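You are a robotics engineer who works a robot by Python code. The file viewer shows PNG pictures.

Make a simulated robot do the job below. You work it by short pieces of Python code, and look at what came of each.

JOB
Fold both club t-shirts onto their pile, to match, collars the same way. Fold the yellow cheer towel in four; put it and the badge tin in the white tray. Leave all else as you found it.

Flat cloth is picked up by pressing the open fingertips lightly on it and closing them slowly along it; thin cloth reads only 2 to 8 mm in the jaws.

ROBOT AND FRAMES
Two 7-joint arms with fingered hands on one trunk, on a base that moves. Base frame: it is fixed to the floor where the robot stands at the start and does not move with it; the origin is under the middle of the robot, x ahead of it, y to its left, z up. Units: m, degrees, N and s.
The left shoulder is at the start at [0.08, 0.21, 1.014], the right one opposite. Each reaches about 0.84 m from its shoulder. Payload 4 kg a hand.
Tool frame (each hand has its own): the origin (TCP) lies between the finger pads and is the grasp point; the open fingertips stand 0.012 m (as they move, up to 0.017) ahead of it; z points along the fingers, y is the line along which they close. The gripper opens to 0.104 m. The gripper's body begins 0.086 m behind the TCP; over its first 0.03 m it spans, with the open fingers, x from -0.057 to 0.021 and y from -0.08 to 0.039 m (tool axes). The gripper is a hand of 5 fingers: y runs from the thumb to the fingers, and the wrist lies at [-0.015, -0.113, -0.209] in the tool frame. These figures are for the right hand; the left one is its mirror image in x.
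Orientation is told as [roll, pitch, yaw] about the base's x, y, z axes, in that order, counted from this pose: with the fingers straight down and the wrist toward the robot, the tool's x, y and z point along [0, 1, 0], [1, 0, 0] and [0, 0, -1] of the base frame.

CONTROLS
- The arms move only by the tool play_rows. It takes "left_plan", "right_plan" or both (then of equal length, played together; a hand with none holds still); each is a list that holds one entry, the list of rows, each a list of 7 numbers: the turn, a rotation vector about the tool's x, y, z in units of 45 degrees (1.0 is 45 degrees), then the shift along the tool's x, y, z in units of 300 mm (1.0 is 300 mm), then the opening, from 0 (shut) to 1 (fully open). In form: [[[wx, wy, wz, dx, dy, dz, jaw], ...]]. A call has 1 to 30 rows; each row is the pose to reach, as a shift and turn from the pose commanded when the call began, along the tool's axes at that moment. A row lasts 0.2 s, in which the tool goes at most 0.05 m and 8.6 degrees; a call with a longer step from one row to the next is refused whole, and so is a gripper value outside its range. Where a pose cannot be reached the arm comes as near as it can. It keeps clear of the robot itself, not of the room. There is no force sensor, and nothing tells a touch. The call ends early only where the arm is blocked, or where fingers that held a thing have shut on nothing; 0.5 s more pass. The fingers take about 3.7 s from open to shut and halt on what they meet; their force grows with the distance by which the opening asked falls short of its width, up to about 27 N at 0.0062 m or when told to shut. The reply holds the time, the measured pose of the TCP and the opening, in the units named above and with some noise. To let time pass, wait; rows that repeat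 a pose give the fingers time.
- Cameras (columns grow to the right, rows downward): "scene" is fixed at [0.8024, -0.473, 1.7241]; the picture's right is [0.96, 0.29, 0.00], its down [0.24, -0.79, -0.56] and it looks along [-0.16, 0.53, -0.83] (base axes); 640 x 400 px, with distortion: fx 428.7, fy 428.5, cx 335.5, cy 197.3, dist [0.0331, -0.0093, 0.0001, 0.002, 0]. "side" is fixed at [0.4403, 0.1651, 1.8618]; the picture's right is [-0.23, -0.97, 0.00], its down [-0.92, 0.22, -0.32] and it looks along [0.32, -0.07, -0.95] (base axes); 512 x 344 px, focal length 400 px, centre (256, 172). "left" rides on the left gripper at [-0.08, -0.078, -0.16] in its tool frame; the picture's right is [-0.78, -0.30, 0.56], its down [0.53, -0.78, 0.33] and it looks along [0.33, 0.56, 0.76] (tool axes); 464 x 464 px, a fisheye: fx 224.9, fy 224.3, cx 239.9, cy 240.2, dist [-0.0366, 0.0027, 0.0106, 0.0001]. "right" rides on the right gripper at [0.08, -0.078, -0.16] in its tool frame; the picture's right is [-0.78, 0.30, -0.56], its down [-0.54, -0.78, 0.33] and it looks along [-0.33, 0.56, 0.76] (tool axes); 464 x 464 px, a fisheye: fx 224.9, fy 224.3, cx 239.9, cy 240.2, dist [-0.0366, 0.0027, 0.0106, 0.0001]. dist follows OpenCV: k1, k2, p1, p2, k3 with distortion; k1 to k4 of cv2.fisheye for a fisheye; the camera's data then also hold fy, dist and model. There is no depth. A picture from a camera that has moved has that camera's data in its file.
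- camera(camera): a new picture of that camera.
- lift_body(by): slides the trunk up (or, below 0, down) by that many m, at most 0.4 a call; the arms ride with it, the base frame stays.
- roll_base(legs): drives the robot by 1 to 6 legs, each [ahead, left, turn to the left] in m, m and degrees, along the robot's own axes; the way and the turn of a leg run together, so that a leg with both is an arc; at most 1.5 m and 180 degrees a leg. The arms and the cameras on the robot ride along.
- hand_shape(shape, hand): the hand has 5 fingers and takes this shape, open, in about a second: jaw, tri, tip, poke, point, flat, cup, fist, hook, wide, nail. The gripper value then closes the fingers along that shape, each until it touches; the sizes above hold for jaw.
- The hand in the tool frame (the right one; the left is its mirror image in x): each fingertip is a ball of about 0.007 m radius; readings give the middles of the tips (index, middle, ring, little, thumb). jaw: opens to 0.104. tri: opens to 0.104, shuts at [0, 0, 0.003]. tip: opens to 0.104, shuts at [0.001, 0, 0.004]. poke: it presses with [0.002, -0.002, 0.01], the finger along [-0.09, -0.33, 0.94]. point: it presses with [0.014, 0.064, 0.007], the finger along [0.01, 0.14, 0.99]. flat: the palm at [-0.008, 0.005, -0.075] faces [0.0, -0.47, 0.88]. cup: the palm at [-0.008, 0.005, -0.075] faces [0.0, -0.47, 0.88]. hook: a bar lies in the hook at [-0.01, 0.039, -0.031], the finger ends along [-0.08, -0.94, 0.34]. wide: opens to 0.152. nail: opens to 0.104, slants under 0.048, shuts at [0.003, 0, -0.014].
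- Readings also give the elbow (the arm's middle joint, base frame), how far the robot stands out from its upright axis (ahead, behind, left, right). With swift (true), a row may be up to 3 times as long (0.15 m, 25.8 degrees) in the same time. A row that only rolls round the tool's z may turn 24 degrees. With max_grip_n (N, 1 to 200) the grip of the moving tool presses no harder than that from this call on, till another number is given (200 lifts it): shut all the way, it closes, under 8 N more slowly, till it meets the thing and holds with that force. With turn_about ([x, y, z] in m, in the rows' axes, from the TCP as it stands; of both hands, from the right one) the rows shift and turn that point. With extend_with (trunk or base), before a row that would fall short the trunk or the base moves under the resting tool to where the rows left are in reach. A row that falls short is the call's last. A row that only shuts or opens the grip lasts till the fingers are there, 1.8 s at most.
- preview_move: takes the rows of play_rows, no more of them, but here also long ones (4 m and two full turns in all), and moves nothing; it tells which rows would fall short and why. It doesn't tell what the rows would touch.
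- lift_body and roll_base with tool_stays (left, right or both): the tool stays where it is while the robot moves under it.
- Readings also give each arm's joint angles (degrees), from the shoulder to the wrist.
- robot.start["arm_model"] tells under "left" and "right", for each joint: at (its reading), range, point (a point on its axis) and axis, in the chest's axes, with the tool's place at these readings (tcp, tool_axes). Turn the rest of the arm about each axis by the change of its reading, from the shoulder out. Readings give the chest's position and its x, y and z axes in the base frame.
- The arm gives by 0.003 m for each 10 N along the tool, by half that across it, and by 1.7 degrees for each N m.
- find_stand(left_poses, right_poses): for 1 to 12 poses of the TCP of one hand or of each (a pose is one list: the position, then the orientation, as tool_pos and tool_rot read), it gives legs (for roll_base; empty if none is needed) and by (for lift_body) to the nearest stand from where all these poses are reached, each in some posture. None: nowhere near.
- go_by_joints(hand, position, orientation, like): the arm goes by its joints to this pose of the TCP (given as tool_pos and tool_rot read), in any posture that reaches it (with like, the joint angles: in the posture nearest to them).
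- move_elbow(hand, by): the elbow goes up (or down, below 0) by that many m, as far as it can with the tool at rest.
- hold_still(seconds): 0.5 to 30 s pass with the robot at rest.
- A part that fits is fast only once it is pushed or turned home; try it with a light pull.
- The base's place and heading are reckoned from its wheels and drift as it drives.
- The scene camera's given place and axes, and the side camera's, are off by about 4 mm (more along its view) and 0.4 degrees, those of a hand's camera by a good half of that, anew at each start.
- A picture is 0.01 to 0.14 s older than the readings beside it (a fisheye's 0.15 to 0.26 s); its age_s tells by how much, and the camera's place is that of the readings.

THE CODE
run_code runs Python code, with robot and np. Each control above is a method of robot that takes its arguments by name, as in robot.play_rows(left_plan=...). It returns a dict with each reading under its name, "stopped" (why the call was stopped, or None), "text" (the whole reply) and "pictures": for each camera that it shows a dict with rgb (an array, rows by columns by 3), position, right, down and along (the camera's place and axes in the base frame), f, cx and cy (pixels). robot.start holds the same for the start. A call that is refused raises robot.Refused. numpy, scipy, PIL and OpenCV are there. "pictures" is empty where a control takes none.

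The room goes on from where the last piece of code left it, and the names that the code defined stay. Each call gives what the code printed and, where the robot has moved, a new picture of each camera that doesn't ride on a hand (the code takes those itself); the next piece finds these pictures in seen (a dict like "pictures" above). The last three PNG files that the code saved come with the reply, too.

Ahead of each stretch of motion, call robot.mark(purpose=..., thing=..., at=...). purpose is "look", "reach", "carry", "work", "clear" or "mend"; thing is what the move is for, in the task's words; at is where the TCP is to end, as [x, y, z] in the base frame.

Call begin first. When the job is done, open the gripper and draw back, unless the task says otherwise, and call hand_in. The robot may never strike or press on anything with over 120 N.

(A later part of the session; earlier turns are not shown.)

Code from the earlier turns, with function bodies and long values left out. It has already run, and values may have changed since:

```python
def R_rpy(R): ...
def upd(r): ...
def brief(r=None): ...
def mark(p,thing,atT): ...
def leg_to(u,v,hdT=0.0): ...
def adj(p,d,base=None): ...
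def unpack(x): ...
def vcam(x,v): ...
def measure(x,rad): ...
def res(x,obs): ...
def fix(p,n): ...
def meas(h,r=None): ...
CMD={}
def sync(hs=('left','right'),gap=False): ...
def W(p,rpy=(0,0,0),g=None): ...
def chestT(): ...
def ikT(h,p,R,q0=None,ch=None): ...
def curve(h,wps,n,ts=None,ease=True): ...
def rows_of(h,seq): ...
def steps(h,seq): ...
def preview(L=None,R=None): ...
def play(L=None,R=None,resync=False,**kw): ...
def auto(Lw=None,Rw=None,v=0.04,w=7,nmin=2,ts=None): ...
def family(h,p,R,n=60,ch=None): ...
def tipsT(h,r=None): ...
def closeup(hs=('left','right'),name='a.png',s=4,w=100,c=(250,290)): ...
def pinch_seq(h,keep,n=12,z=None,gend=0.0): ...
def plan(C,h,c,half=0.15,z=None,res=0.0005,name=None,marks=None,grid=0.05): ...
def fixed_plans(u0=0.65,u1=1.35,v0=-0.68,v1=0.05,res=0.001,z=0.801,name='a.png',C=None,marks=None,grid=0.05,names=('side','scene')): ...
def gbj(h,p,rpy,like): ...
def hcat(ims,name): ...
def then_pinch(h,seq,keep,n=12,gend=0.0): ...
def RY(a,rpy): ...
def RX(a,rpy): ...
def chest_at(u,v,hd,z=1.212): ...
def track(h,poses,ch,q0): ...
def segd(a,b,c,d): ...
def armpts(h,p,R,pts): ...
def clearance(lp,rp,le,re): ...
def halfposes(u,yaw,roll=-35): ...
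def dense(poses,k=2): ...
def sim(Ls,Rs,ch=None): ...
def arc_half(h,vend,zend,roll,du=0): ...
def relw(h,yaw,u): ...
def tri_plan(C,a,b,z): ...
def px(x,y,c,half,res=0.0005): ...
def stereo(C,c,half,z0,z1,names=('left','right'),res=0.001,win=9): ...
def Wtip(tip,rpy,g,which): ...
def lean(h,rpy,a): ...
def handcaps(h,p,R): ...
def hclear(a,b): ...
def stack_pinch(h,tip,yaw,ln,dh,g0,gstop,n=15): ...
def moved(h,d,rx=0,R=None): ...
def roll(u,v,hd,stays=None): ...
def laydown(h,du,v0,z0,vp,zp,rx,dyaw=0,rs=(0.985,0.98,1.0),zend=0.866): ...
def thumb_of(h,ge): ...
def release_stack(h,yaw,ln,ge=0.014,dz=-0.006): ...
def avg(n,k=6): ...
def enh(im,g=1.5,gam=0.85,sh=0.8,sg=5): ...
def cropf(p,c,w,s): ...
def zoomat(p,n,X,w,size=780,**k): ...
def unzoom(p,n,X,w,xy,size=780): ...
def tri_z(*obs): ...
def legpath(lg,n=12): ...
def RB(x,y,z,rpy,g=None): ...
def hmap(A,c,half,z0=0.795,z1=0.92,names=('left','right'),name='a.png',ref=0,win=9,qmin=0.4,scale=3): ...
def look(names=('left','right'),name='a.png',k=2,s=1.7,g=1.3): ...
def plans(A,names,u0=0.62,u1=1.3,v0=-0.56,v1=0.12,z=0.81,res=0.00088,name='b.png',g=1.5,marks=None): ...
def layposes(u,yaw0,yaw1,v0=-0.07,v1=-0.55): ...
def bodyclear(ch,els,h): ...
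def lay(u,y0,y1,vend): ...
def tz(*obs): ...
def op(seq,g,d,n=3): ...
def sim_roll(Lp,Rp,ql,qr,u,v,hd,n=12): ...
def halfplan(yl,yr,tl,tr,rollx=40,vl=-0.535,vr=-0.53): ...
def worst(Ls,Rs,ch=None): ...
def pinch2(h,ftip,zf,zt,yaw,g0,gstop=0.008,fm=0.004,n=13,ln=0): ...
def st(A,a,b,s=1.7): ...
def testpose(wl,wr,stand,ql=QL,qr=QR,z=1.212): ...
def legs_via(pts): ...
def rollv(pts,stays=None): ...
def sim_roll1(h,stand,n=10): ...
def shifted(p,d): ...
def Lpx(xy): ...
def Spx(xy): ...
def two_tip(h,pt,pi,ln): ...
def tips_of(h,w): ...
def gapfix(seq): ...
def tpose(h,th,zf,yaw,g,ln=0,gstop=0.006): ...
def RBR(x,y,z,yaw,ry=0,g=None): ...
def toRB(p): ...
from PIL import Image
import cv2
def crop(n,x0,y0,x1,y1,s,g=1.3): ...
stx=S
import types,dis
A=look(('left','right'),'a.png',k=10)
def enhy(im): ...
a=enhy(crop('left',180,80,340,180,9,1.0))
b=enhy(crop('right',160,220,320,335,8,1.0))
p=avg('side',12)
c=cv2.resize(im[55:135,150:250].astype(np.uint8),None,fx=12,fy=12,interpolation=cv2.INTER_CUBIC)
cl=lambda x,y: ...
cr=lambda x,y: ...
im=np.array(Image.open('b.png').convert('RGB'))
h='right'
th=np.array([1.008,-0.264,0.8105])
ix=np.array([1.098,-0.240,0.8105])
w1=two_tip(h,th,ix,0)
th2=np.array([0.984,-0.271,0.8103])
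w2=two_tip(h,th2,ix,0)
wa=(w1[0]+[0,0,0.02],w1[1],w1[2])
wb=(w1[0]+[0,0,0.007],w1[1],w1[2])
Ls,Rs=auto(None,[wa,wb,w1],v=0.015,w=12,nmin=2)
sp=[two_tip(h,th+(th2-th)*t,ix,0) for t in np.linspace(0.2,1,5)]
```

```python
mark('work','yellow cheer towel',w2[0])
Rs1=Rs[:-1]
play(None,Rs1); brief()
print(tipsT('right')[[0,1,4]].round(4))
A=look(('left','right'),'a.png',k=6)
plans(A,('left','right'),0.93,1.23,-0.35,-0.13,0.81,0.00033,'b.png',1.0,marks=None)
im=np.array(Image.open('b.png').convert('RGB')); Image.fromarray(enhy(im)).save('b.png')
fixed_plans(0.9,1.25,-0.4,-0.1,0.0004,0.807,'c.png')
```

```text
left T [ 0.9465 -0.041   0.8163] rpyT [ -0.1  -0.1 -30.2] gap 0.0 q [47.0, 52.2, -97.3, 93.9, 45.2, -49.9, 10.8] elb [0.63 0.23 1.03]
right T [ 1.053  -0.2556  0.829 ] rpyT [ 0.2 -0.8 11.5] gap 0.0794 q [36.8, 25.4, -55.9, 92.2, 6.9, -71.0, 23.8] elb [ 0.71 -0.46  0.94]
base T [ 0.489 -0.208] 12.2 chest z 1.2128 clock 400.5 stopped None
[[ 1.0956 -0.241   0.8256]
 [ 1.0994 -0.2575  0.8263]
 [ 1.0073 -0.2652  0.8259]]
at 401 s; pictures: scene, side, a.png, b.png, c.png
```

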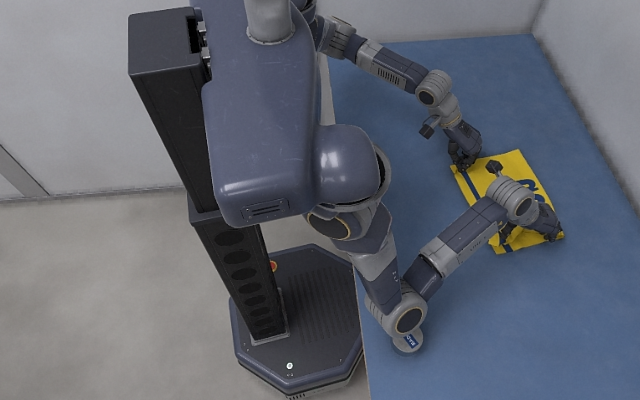

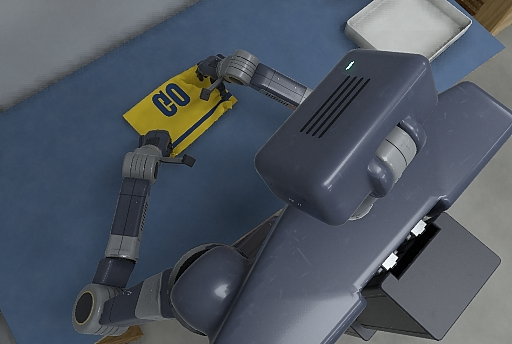

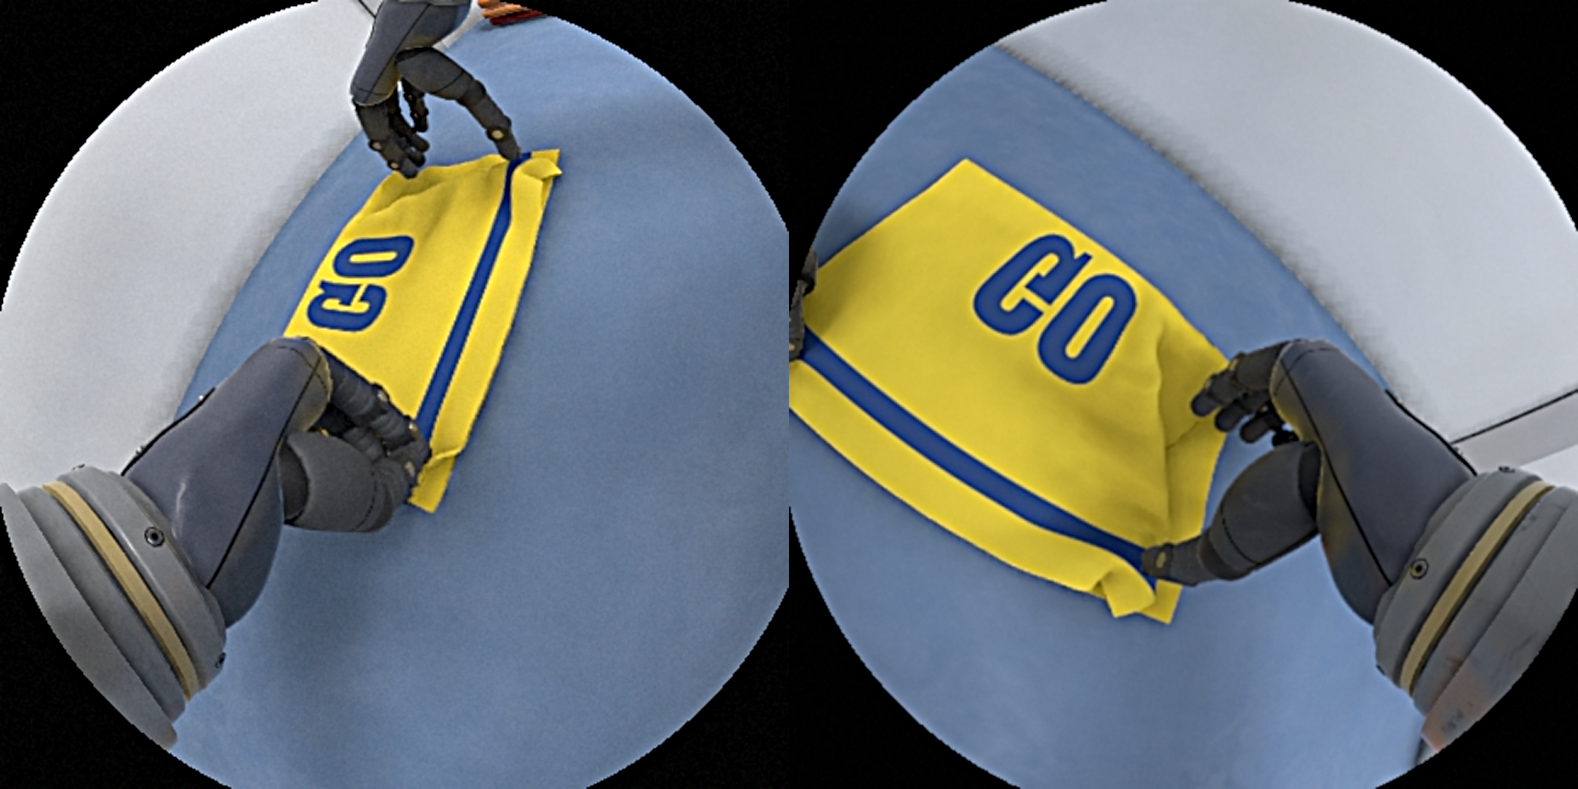

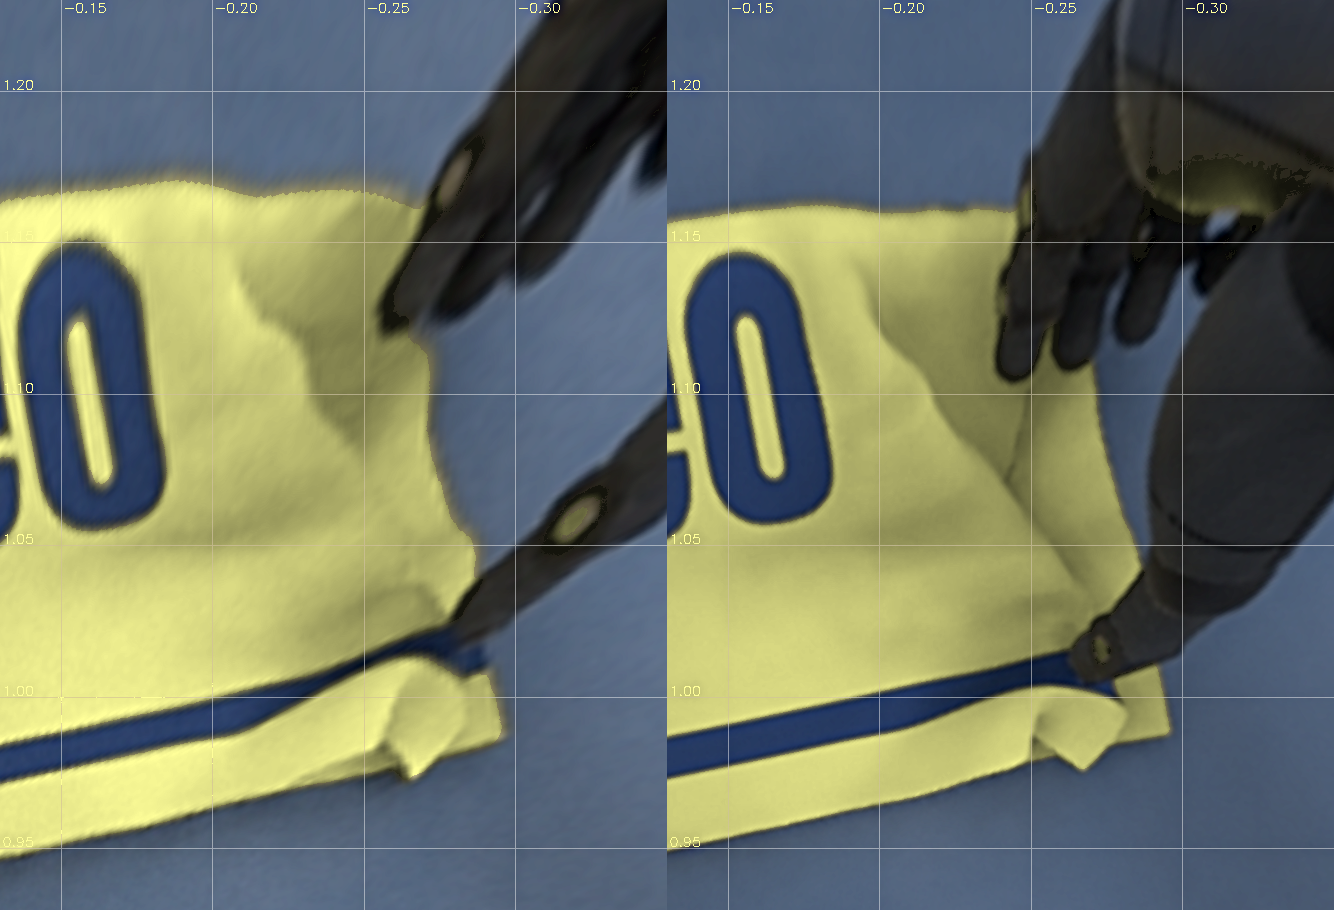

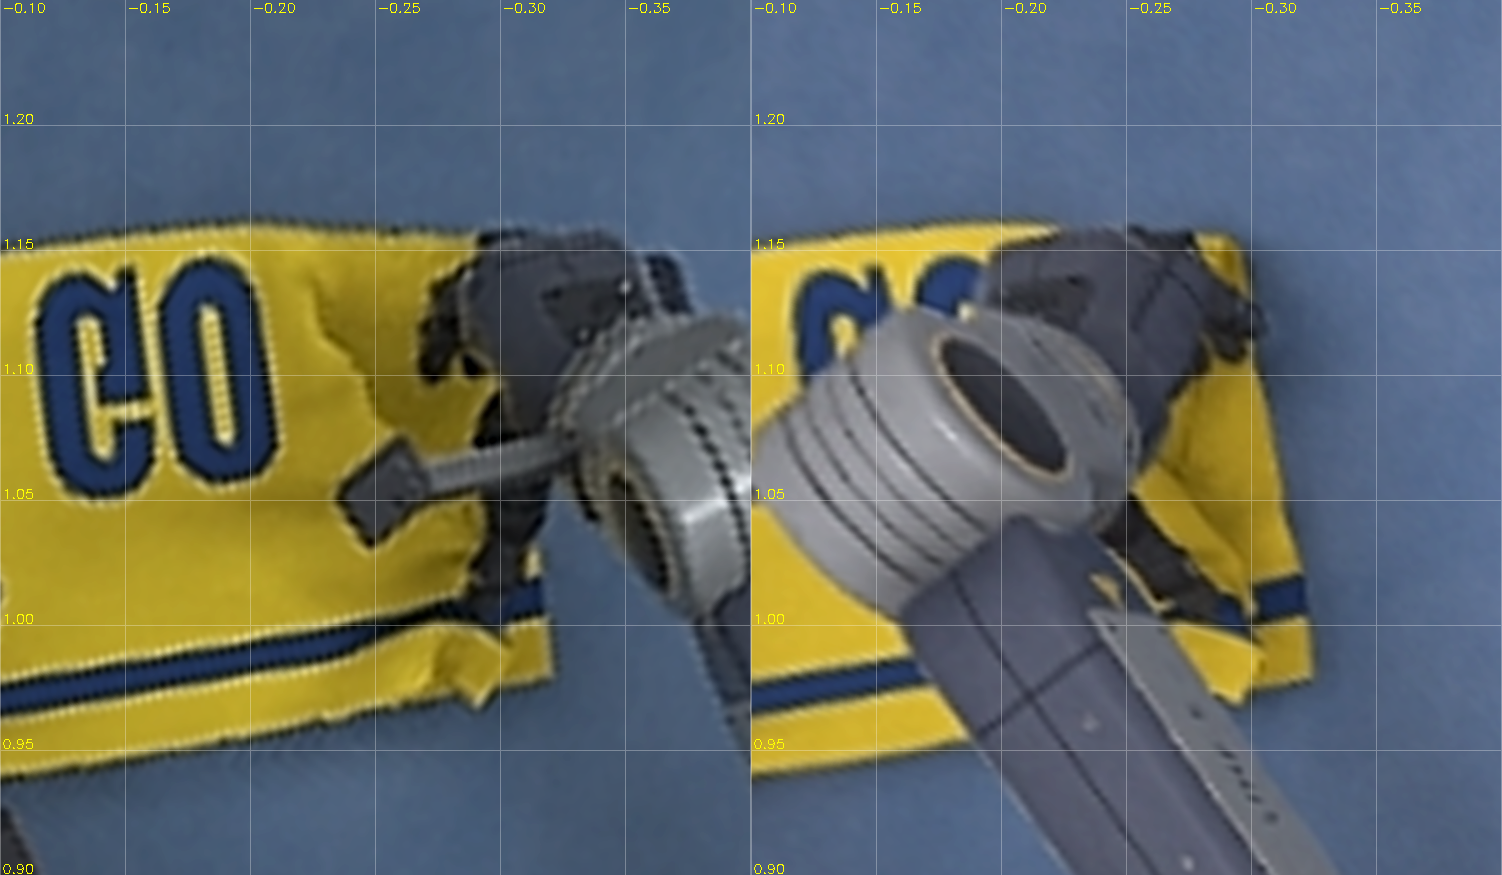

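```python
h='right'
th=np.array([1.008,-0.264,0.8092]); ix=np.array([1.096,-0.239,0.8097]); ix2=np.array([1.127,-0.256,0.8097])
for ln in (5,-5):
    w=two_tip(h,th,ix,ln); print(ln,np.round(tips_of(h,w),4).tolist())
ln=5 if tips_of(h,two_tip(h,th,ix,5))[1][2]>tips_of(h,two_tip(h,th,ix,-5))[1][2] else -5
up=np.array([0,0,1.])
seq=[two_tip(h,th+up*0.009,ix+up*0.009,ln),two_tip(h,th+up*0.003,ix+up*0.003,ln),two_tip(h,th,ix,ln)]
seq+=[two_tip(h,th,ix+(ix2-ix)*t,ln) for t in np.linspace(1/6,1,6)]
seq=[(p,R,min(g,0.104)) for p,R,g in seq]
for w in seq: print(np.round(w[0],4),round(w[2],4),np.round(tips_of(h,w)[[0,1,3]],4).tolist())
print(preview(None,seq))
mark('work','yellow cheer towel',seq[-1][0])
play(None,seq); brief()
print(tipsT('right')[[0,1,4]].round(4))
A=look(('left','right'),'a.png',k=6)
plans(A,('left','right'),0.93,1.23,-0.35,-0.13,0.81,0.00033,'b.png',1.0,marks=None)
im=np.array(Image.open('b.png').convert('RGB')); Image.fromarray(enhy(im)).save('b.png')
fixed_plans(0.9,1.25,-0.4,-0.1,0.0004,0.807,'c.png')
```

```text
5 [[1.096, -0.239, 0.8097], [1.0995, -0.2556, 0.8112], [1.1039, -0.2716, 0.8167], [1.008, -0.264, 0.8092]]
-5 [[1.096, -0.239, 0.8097], [1.0996, -0.2556, 0.8082], [1.1041, -0.2723, 0.8107], [1.008, -0.264, 0.8092]]
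[ 1.0525 -0.2541  0.8222] 0.0753 [[1.096, -0.239, 0.8187], [1.0995, -0.2556, 0.8202], [1.008, -0.264, 0.8182]]
[ 1.0525 -0.2541  0.8162] 0.0753 [[1.096, -0.239, 0.8127], [1.0995, -0.2556, 0.8142], [1.008, -0.264, 0.8122]]
[ 1.0525 -0.2541  0.8132] 0.0753 [[1.096, -0.239, 0.8097], [1.0995, -0.2556, 0.8112], [1.008, -0.264, 0.8092]]
[ 1.055  -0.2556  0.8132] 0.0796 [[1.1012, -0.2418, 0.8097], [1.104, -0.2585, 0.8112], [1.008, -0.264, 0.8092]]
[ 1.0575 -0.257   0.8132] 0.084 [[1.1063, -0.2447, 0.8097], [1.1086, -0.2614, 0.8112], [1.008, -0.264, 0.8092]]
[ 1.06   -0.2584  0.8132] 0.0886 [[1.1115, -0.2475, 0.8097], [1.1132, -0.2643, 0.8112], [1.008, -0.264, 0.8092]]
[ 1.0625 -0.2598  0.8132] 0.0934 [[1.1167, -0.2503, 0.8097], [1.1178, -0.2672, 0.8112], [1.008, -0.264, 0.8092]]
[ 1.065  -0.2613  0.8132] 0.0982 [[1.1218, -0.2532, 0.8097], [1.1225, -0.2701, 0.8112], [1.008, -0.264, 0.8092]]
[ 1.0675 -0.2627  0.8132] 0.1031 [[1.127, -0.256, 0.8097], [1.1273, -0.2729, 0.8112], [1.008, -0.264, 0.8092]]
every row is in reach
right fingertips at the last pose, as now bent (base frame): [[1.126, 0.19, 0.81], [1.132, 0.175, 0.811], [1.14, 0.16, 0.817], [1.143, 0.147, 0.831], [1.044, 0.148, 0.81]]
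left T [ 0.9466 -0.0409  0.8162] rpyT [  0.   -0.1 -30.2] gap 0.0 q [47.0, 52.2, -97.3, 93.9, 45.2, -49.9, 10.8] elb [0.63 0.23 1.03]
right T [ 1.0667 -0.2629  0.8135] rpyT [-5.  -0.8  1.1] gap 0.1037 q [29.4, 27.6, -54.8, 86.3, -4.0, -74.6, 37.4] elb [ 0.73 -0.45  0.94]
base T [ 0.489 -0.208] 12.2 chest z 1.2128 clock 402.6 stopped None
[[ 1.1246 -0.2571  0.8112]
 [ 1.1253 -0.2728  0.8114]
 [ 1.0069 -0.2634  0.8118]]
at 403 s; pictures: scene, side, a.png, b.png, c.png
```

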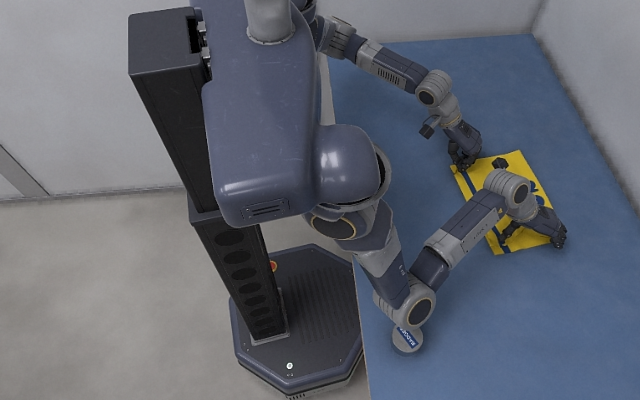

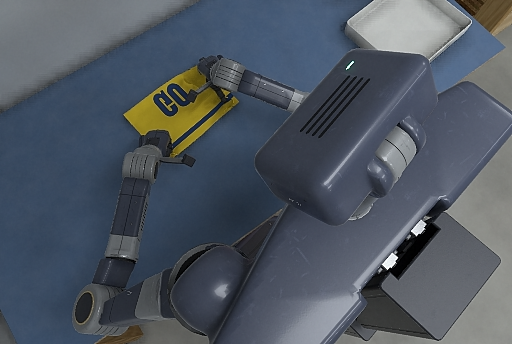

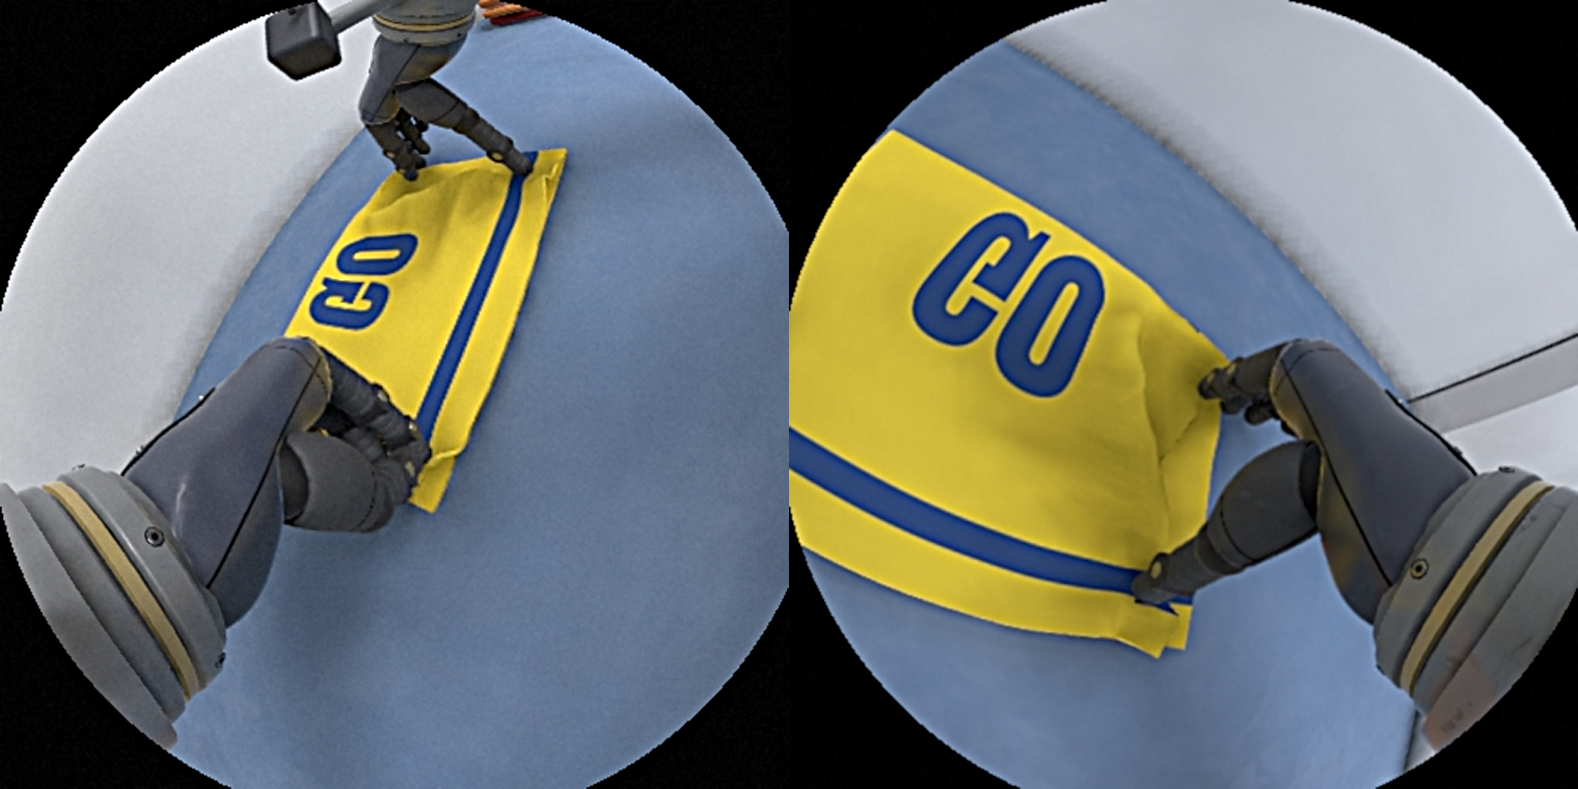

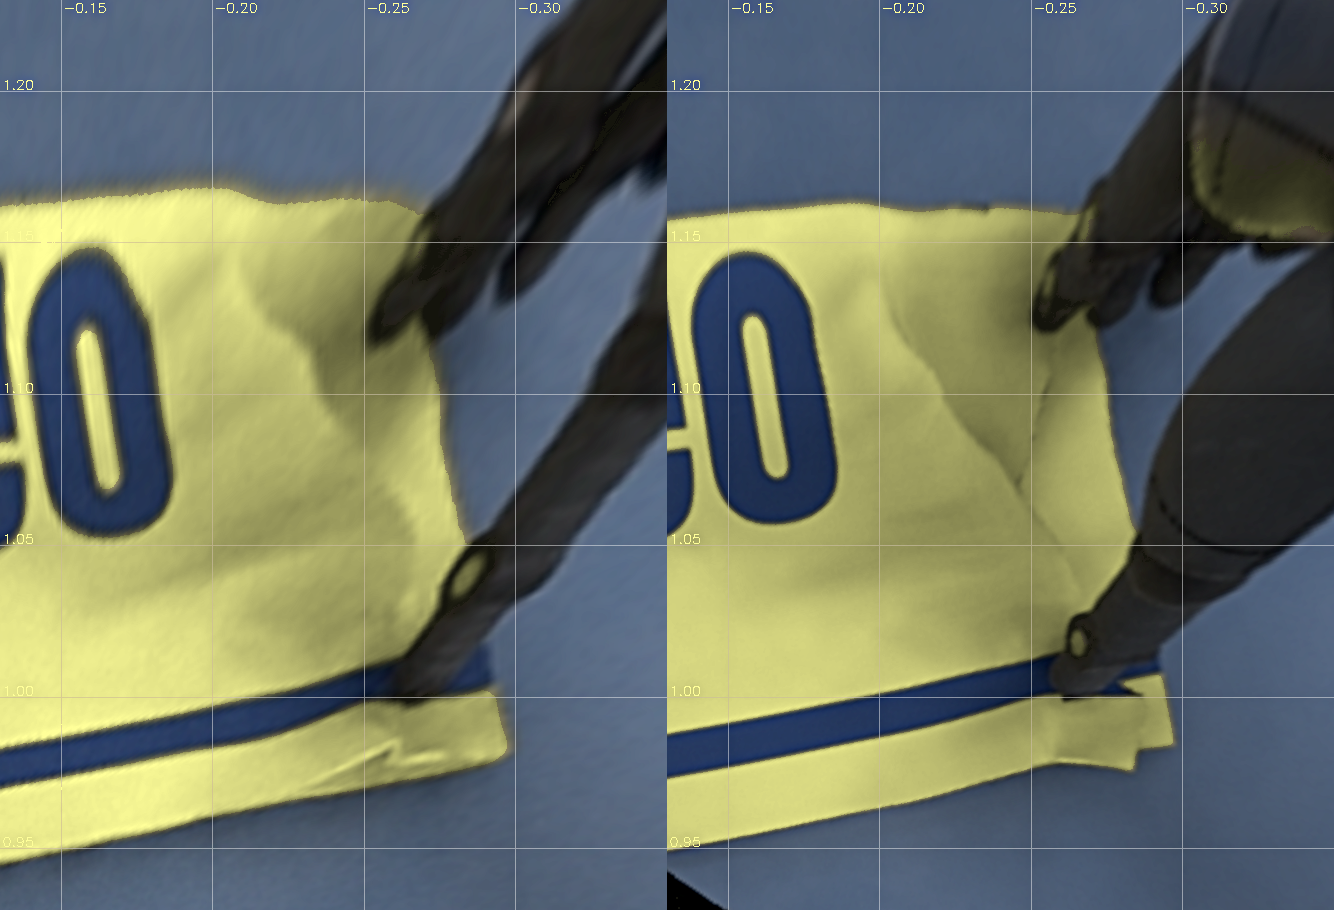

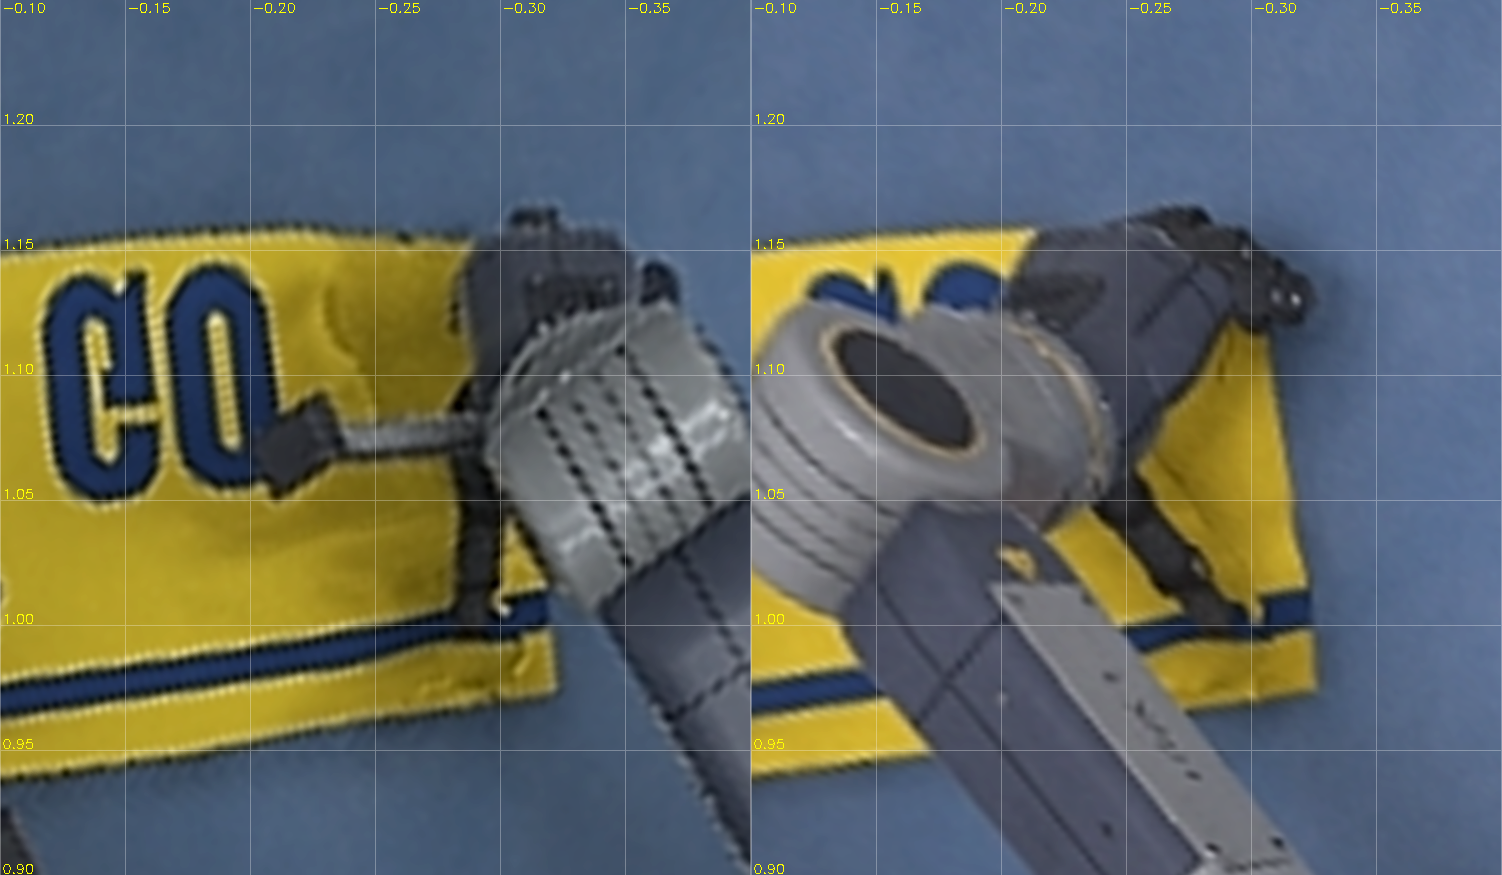

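```python
h='right'
th=np.array([1.008,-0.264,0.8085]); ix=np.array([1.095,-0.237,0.8072]); ix2=np.array([1.127,-0.254,0.8072])
seq=[two_tip(h,th,ix2+[-0.005,0.002,0.010],ln)]
for t,dz in ((0.68,0.012),(0.51,0.012),(0.34,0.012),(0.17,0.011),(0.0,0.008)): seq.append(two_tip(h,th,ix+(ix2-ix)*t+up*dz,ln))
seq.append(two_tip(h,th,ix+up*0.003,ln))
th=np.array([1.008,-0.264,0.8075])
seq.append(two_tip(h,th,ix,ln))
seq+=[two_tip(h,th,ix+(ix2-ix)*t,ln) for t in np.linspace(1/6,1,6)]
seq=[(p,R,min(g,0.104)) for p,R,g in seq]
for w in seq: print(np.round(w[0],4),round(w[2],4),np.round(tips_of(h,w)[[0,1,3]],4).tolist())
print(preview(None,seq)[:60])
mark('work','yellow cheer towel',seq[-1][0])
play(None,seq); brief()
print(tipsT('right')[[0,1,4]].round(4))
A=look(('left','right'),'a.png',k=6)
plans(A,('left','right'),0.93,1.23,-0.35,-0.13,0.81,0.00033,'b.png',1.0,marks=None)
im=np.array(Image.open('b.png').convert('RGB')); Image.fromarray(enhy(im)).save('b.png')
fixed_plans(0.9,1.25,-0.4,-0.1,0.0004,0.807,'c.png')
```

```text
[ 1.0648 -0.2607  0.8166] 0.0988 [[1.122, -0.252, 0.8172], [1.1228, -0.2689, 0.8187], [1.008, -0.264, 0.8085]]
[ 1.0622 -0.259   0.8176] 0.0942 [[1.1168, -0.2486, 0.8192], [1.1181, -0.2654, 0.8207], [1.008, -0.264, 0.8085]]
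[ 1.0595 -0.2576  0.8176] 0.0893 [[1.1113, -0.2457, 0.8192], [1.1132, -0.2625, 0.8207], [1.008, -0.264, 0.8085]]
[ 1.0569 -0.2561  0.8176] 0.0845 [[1.1059, -0.2428, 0.8192], [1.1083, -0.2595, 0.8207], [1.008, -0.264, 0.8085]]
[ 1.0543 -0.2547  0.8171] 0.0798 [[1.1004, -0.2399, 0.8182], [1.1035, -0.2565, 0.8197], [1.008, -0.264, 0.8085]]
[ 1.0518 -0.2532  0.8156] 0.0751 [[1.095, -0.237, 0.8152], [1.0988, -0.2535, 0.8167], [1.008, -0.264, 0.8085]]
[ 1.052  -0.2531  0.8131] 0.0749 [[1.095, -0.237, 0.8102], [1.0989, -0.2535, 0.8117], [1.008, -0.264, 0.8085]]
[ 1.0521 -0.2531  0.8111] 0.0749 [[1.095, -0.237, 0.8072], [1.0989, -0.2535, 0.8087], [1.008, -0.264, 0.8075]]
[ 1.0546 -0.2546  0.8111] 0.0792 [[1.1003, -0.2398, 0.8072], [1.1036, -0.2565, 0.8087], [1.008, -0.264, 0.8075]]
[ 1.0572 -0.256   0.8111] 0.0838 [[1.1057, -0.2427, 0.8072], [1.1083, -0.2594, 0.8087], [1.008, -0.264, 0.8075]]
[ 1.0598 -0.2574  0.8111] 0.0885 [[1.111, -0.2455, 0.8072], [1.113, -0.2623, 0.8087], [1.008, -0.264, 0.8075]]
[ 1.0624 -0.2588  0.8111] 0.0933 [[1.1163, -0.2483, 0.8072], [1.1178, -0.2652, 0.8087], [1.008, -0.264, 0.8075]]
[ 1.065  -0.2603  0.8111] 0.0982 [[1.1217, -0.2512, 0.8072], [1.1227, -0.2681, 0.8087], [1.008, -0.264, 0.8075]]
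[ 1.0676 -0.2617  0.8111] 0.1033 [[1.127, -0.254, 0.8072], [1.1276, -0.2709, 0.8087], [1.008, -0.264, 0.8075]]
every row is in reach
right fingertips at the last pose, as 
left T [ 0.9463 -0.0408  0.8163] rpyT [ -0.1  -0.1 -30.2] gap 0.0 q [47.0, 52.2, -97.3, 93.9, 45.2, -50.0, 10.8] elb [0.63 0.23 1.03]
right T [ 1.0667 -0.2615  0.8119] rpyT [-5.  -0.4  2.3] gap 0.1029 q [29.9, 28.1, -55.5, 86.0, -2.7, -74.1, 36.4] elb [ 0.73 -0.45  0.94]
base T [ 0.489 -0.208] 12.2 chest z 1.2128 clock 405.9 stopped None
[[ 1.1253 -0.2541  0.8095]
 [ 1.1254 -0.2702  0.8094]
 [ 1.006  -0.2624  0.8106]]
at 406 s; pictures: scene, side, a.png, b.png, c.png
```

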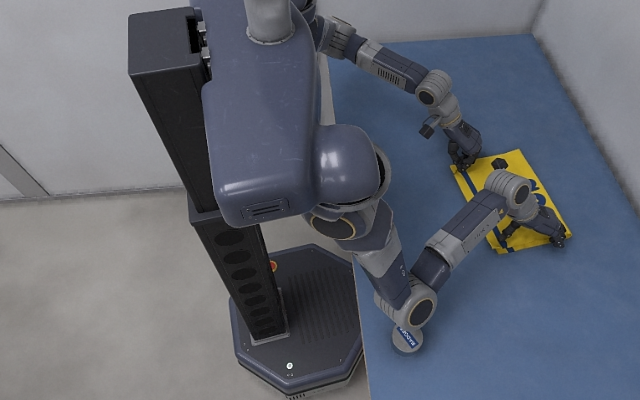

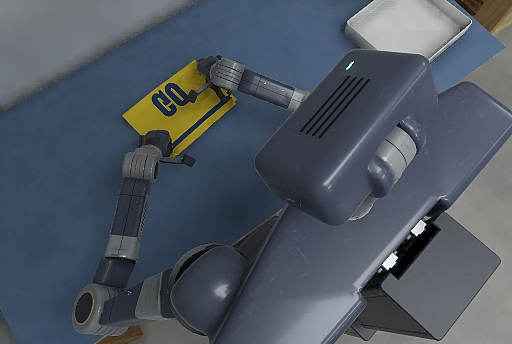

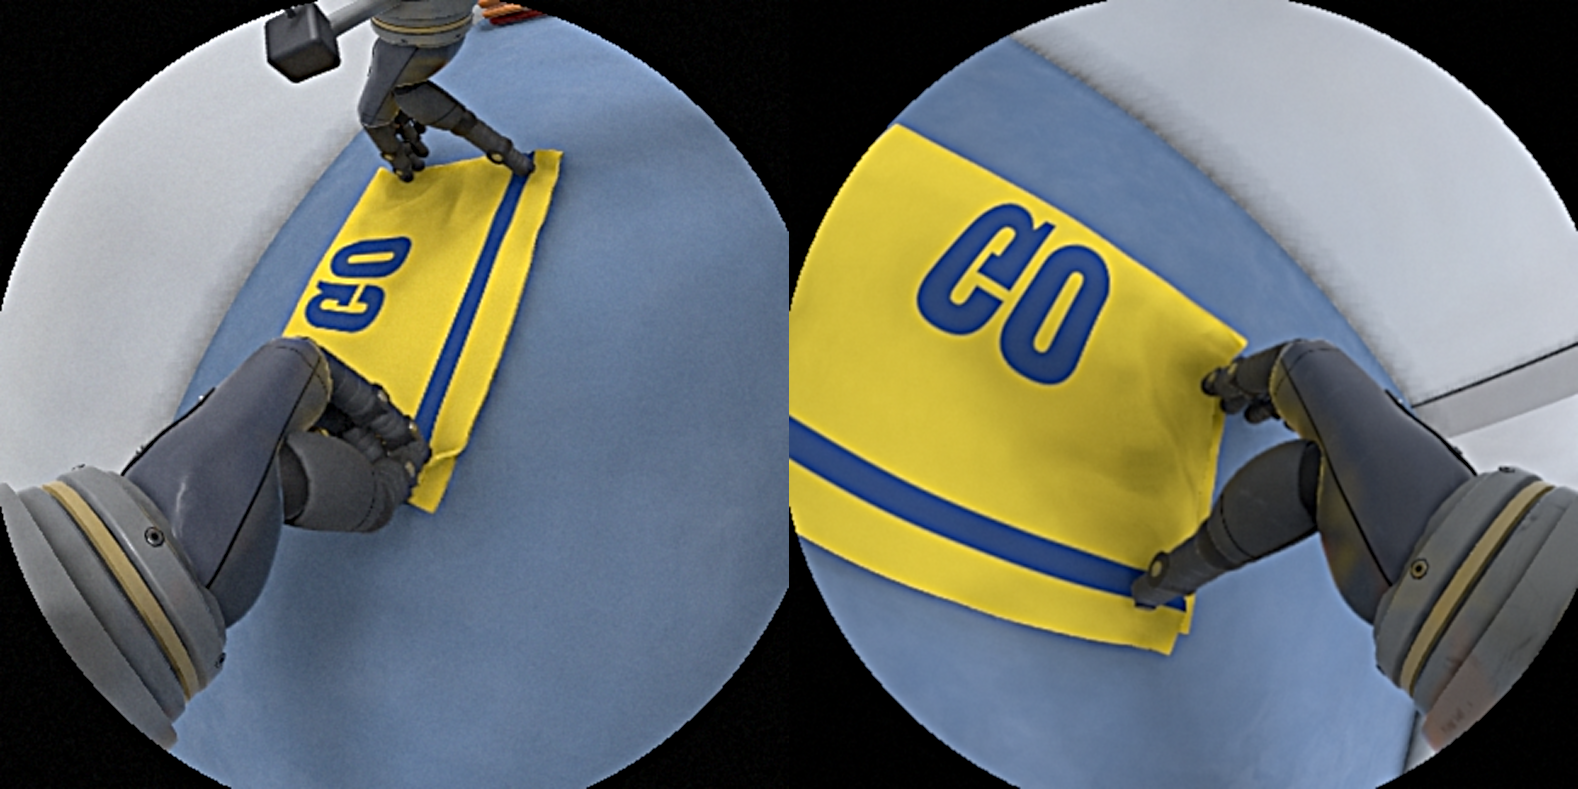

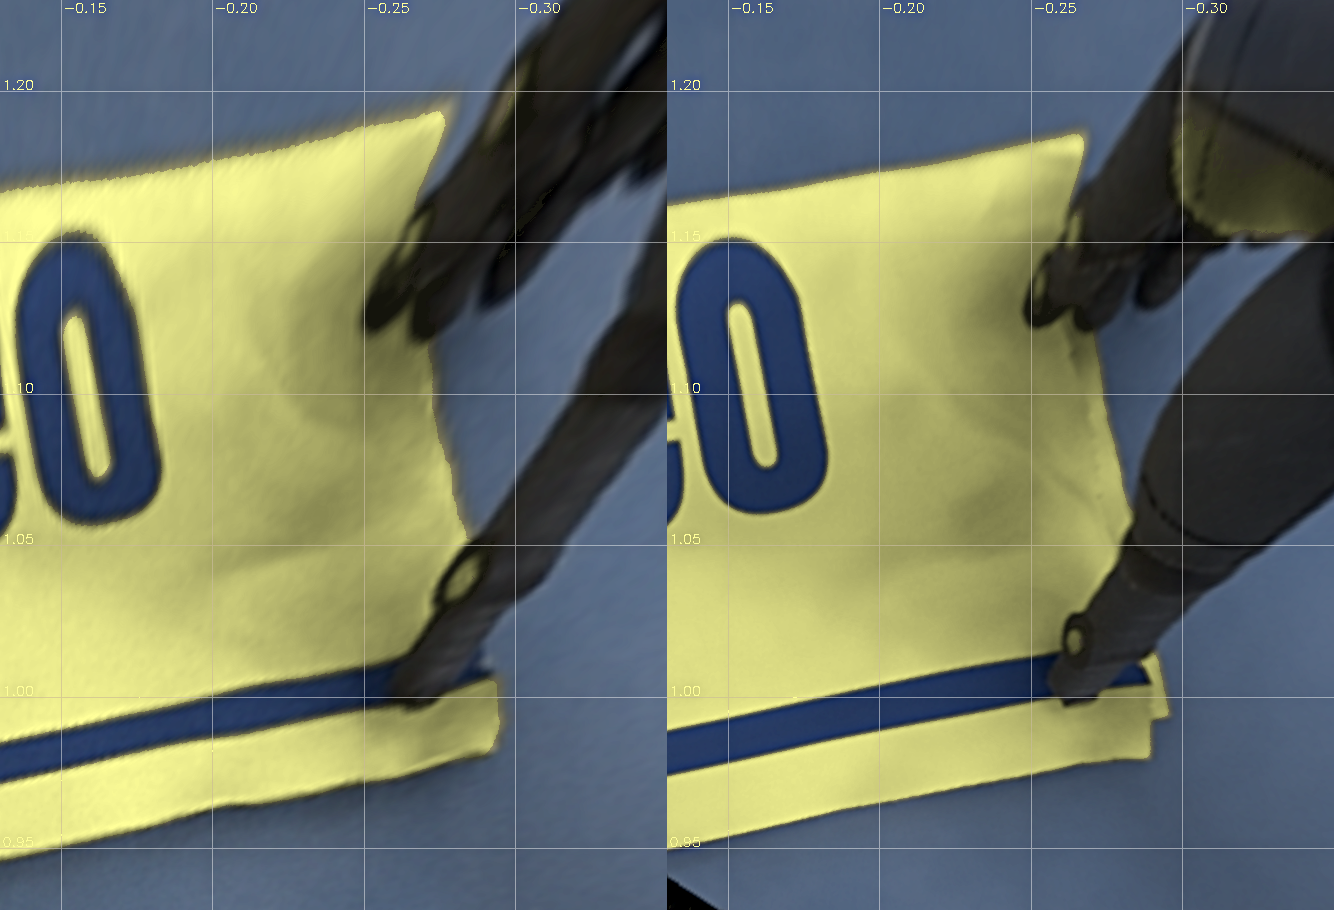

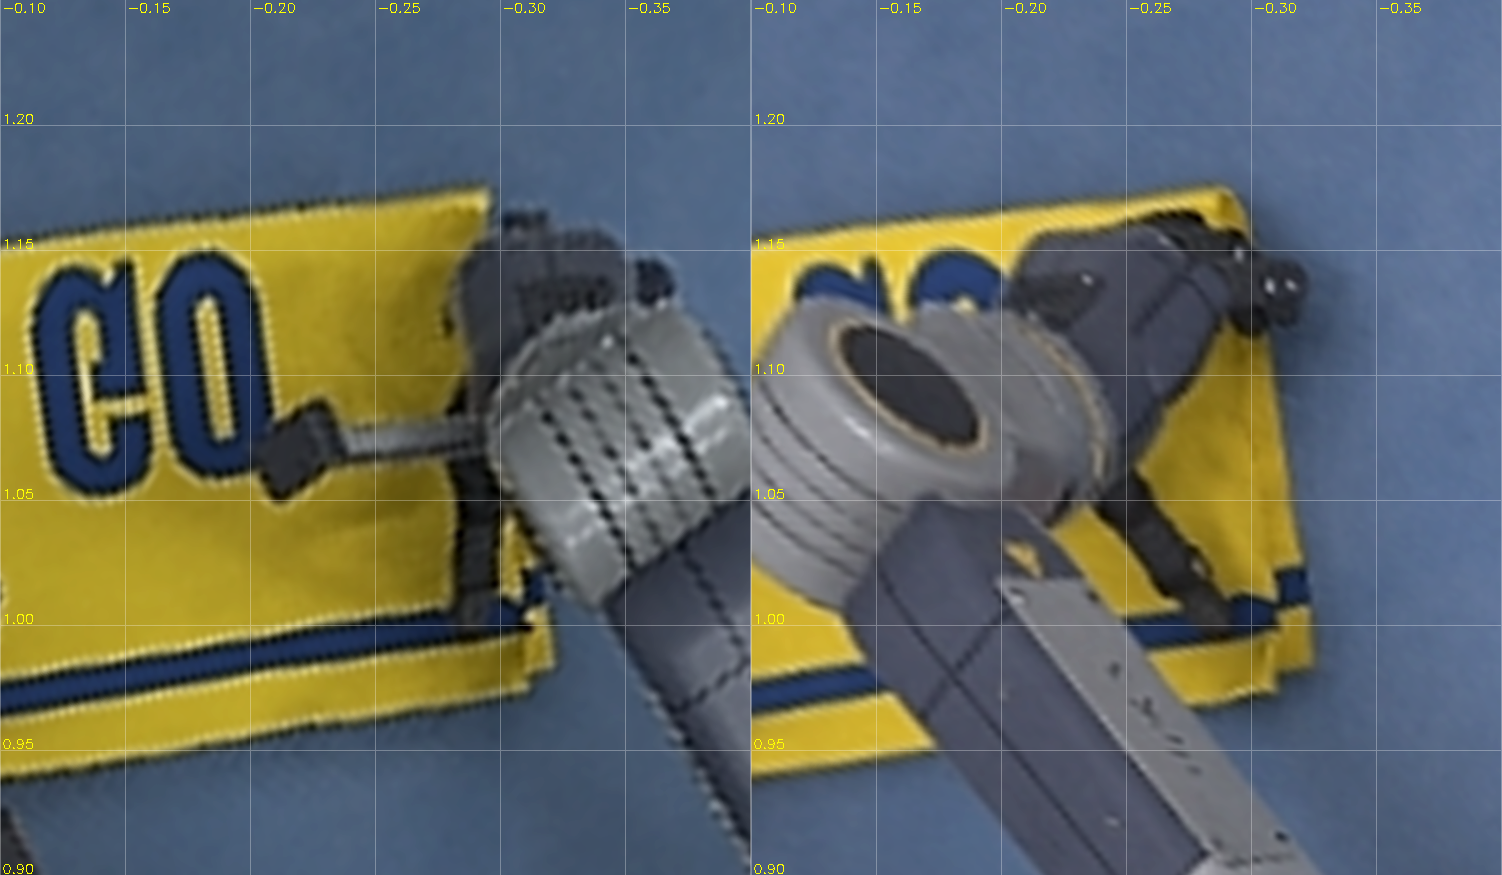

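```python
pL,RL,_=CMD['left']; pR,RR,gR=CMD['right']
yL=RL[:,1]
Ls=[]
for g in (0.013,0.013,0.017,0.022,0.027,0.032,0.037,0.042):
    Ls.append((pL-yL*max(0,g-0.016)/2+up*0.0003,RL,g))
pe=Ls[-1][0]
for dz in (0.006,0.018,0.034,0.05): Ls.append((pe+up*dz,RL,0.042))
# right: stays pinned while the left opens, then lifts, closing on the way
Rs=[(pR+up*0.0012,RR,gR)]*5
Rg=R_rpy((0,0,-5)) if False else W((0,0,0),(0,0,-4))[1]
from scipy.spatial.transform import Rotation as Rot, Slerp
sl=Slerp([0,1],Rot.from_matrix([RR,Rg]))
for i,(dz,g) in enumerate(((0.005,gR),(0.012,gR),(0.022,0.098),(0.033,0.093),(0.044,0.088),(0.053,0.083),(0.06,0.078))):
    t=(i/6.)
    Rs.append((pR+up*dz+np.array([-0.03,0.0,0])*t*t,sl(t).as_matrix(),g))
print(len(Ls),len(Rs),preview(Ls,Rs)[:40]); sim(Ls,Rs)
mark('clear','yellow cheer towel',Ls[-1][0])
play(Ls,Rs); brief()
A=look(('left','right'),'a.png',k=6)
plans(A,('left','right'),0.88,1.23,-0.33,0.05,0.807,0.00048,'b.png',1.0,marks=None)
im=np.array(Image.open('b.png').convert('RGB')); Image.fromarray(enhy(im)).save('b.png')
fixed_plans(0.85,1.25,-0.38,0.08,0.0006,0.806,'c.png')
```

```text
12 12 every row is in reach
left fingertips at
left err 0.0001 margin 46 lowest elbow [0.62 0.23 1.03] end q [ 49.  57. -94. 101.  49. -56.  13.] elb [0.63 0.24 1.05]
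right err 0.0003 margin 29 lowest elbow [ 0.73 -0.45  0.94] end q [ 30.  28. -53.  98.  -1. -86.  41.] elb [ 0.73 -0.45  0.94]
clear 0.094
left T [ 0.9354 -0.0339  0.8653] rpyT [ -0.    0.1 -30.2] gap 0.0421 q [49.0, 56.3, -93.7, 101.5, 48.8, -57.0, 12.3] elb [0.63 0.24 1.05]
right T [ 1.0365 -0.2622  0.8712] rpyT [ 0.2  0.1 -4.2] gap 0.0805 q [30.7, 27.6, -53.3, 99.0, -1.6, -86.9, 41.2] elb [ 0.73 -0.45  0.94]
base T [ 0.489 -0.208] 12.2 chest z 1.2128 clock 409.0 stopped None
at 409 s; pictures: scene, side, a.png, b.png, c.png
```

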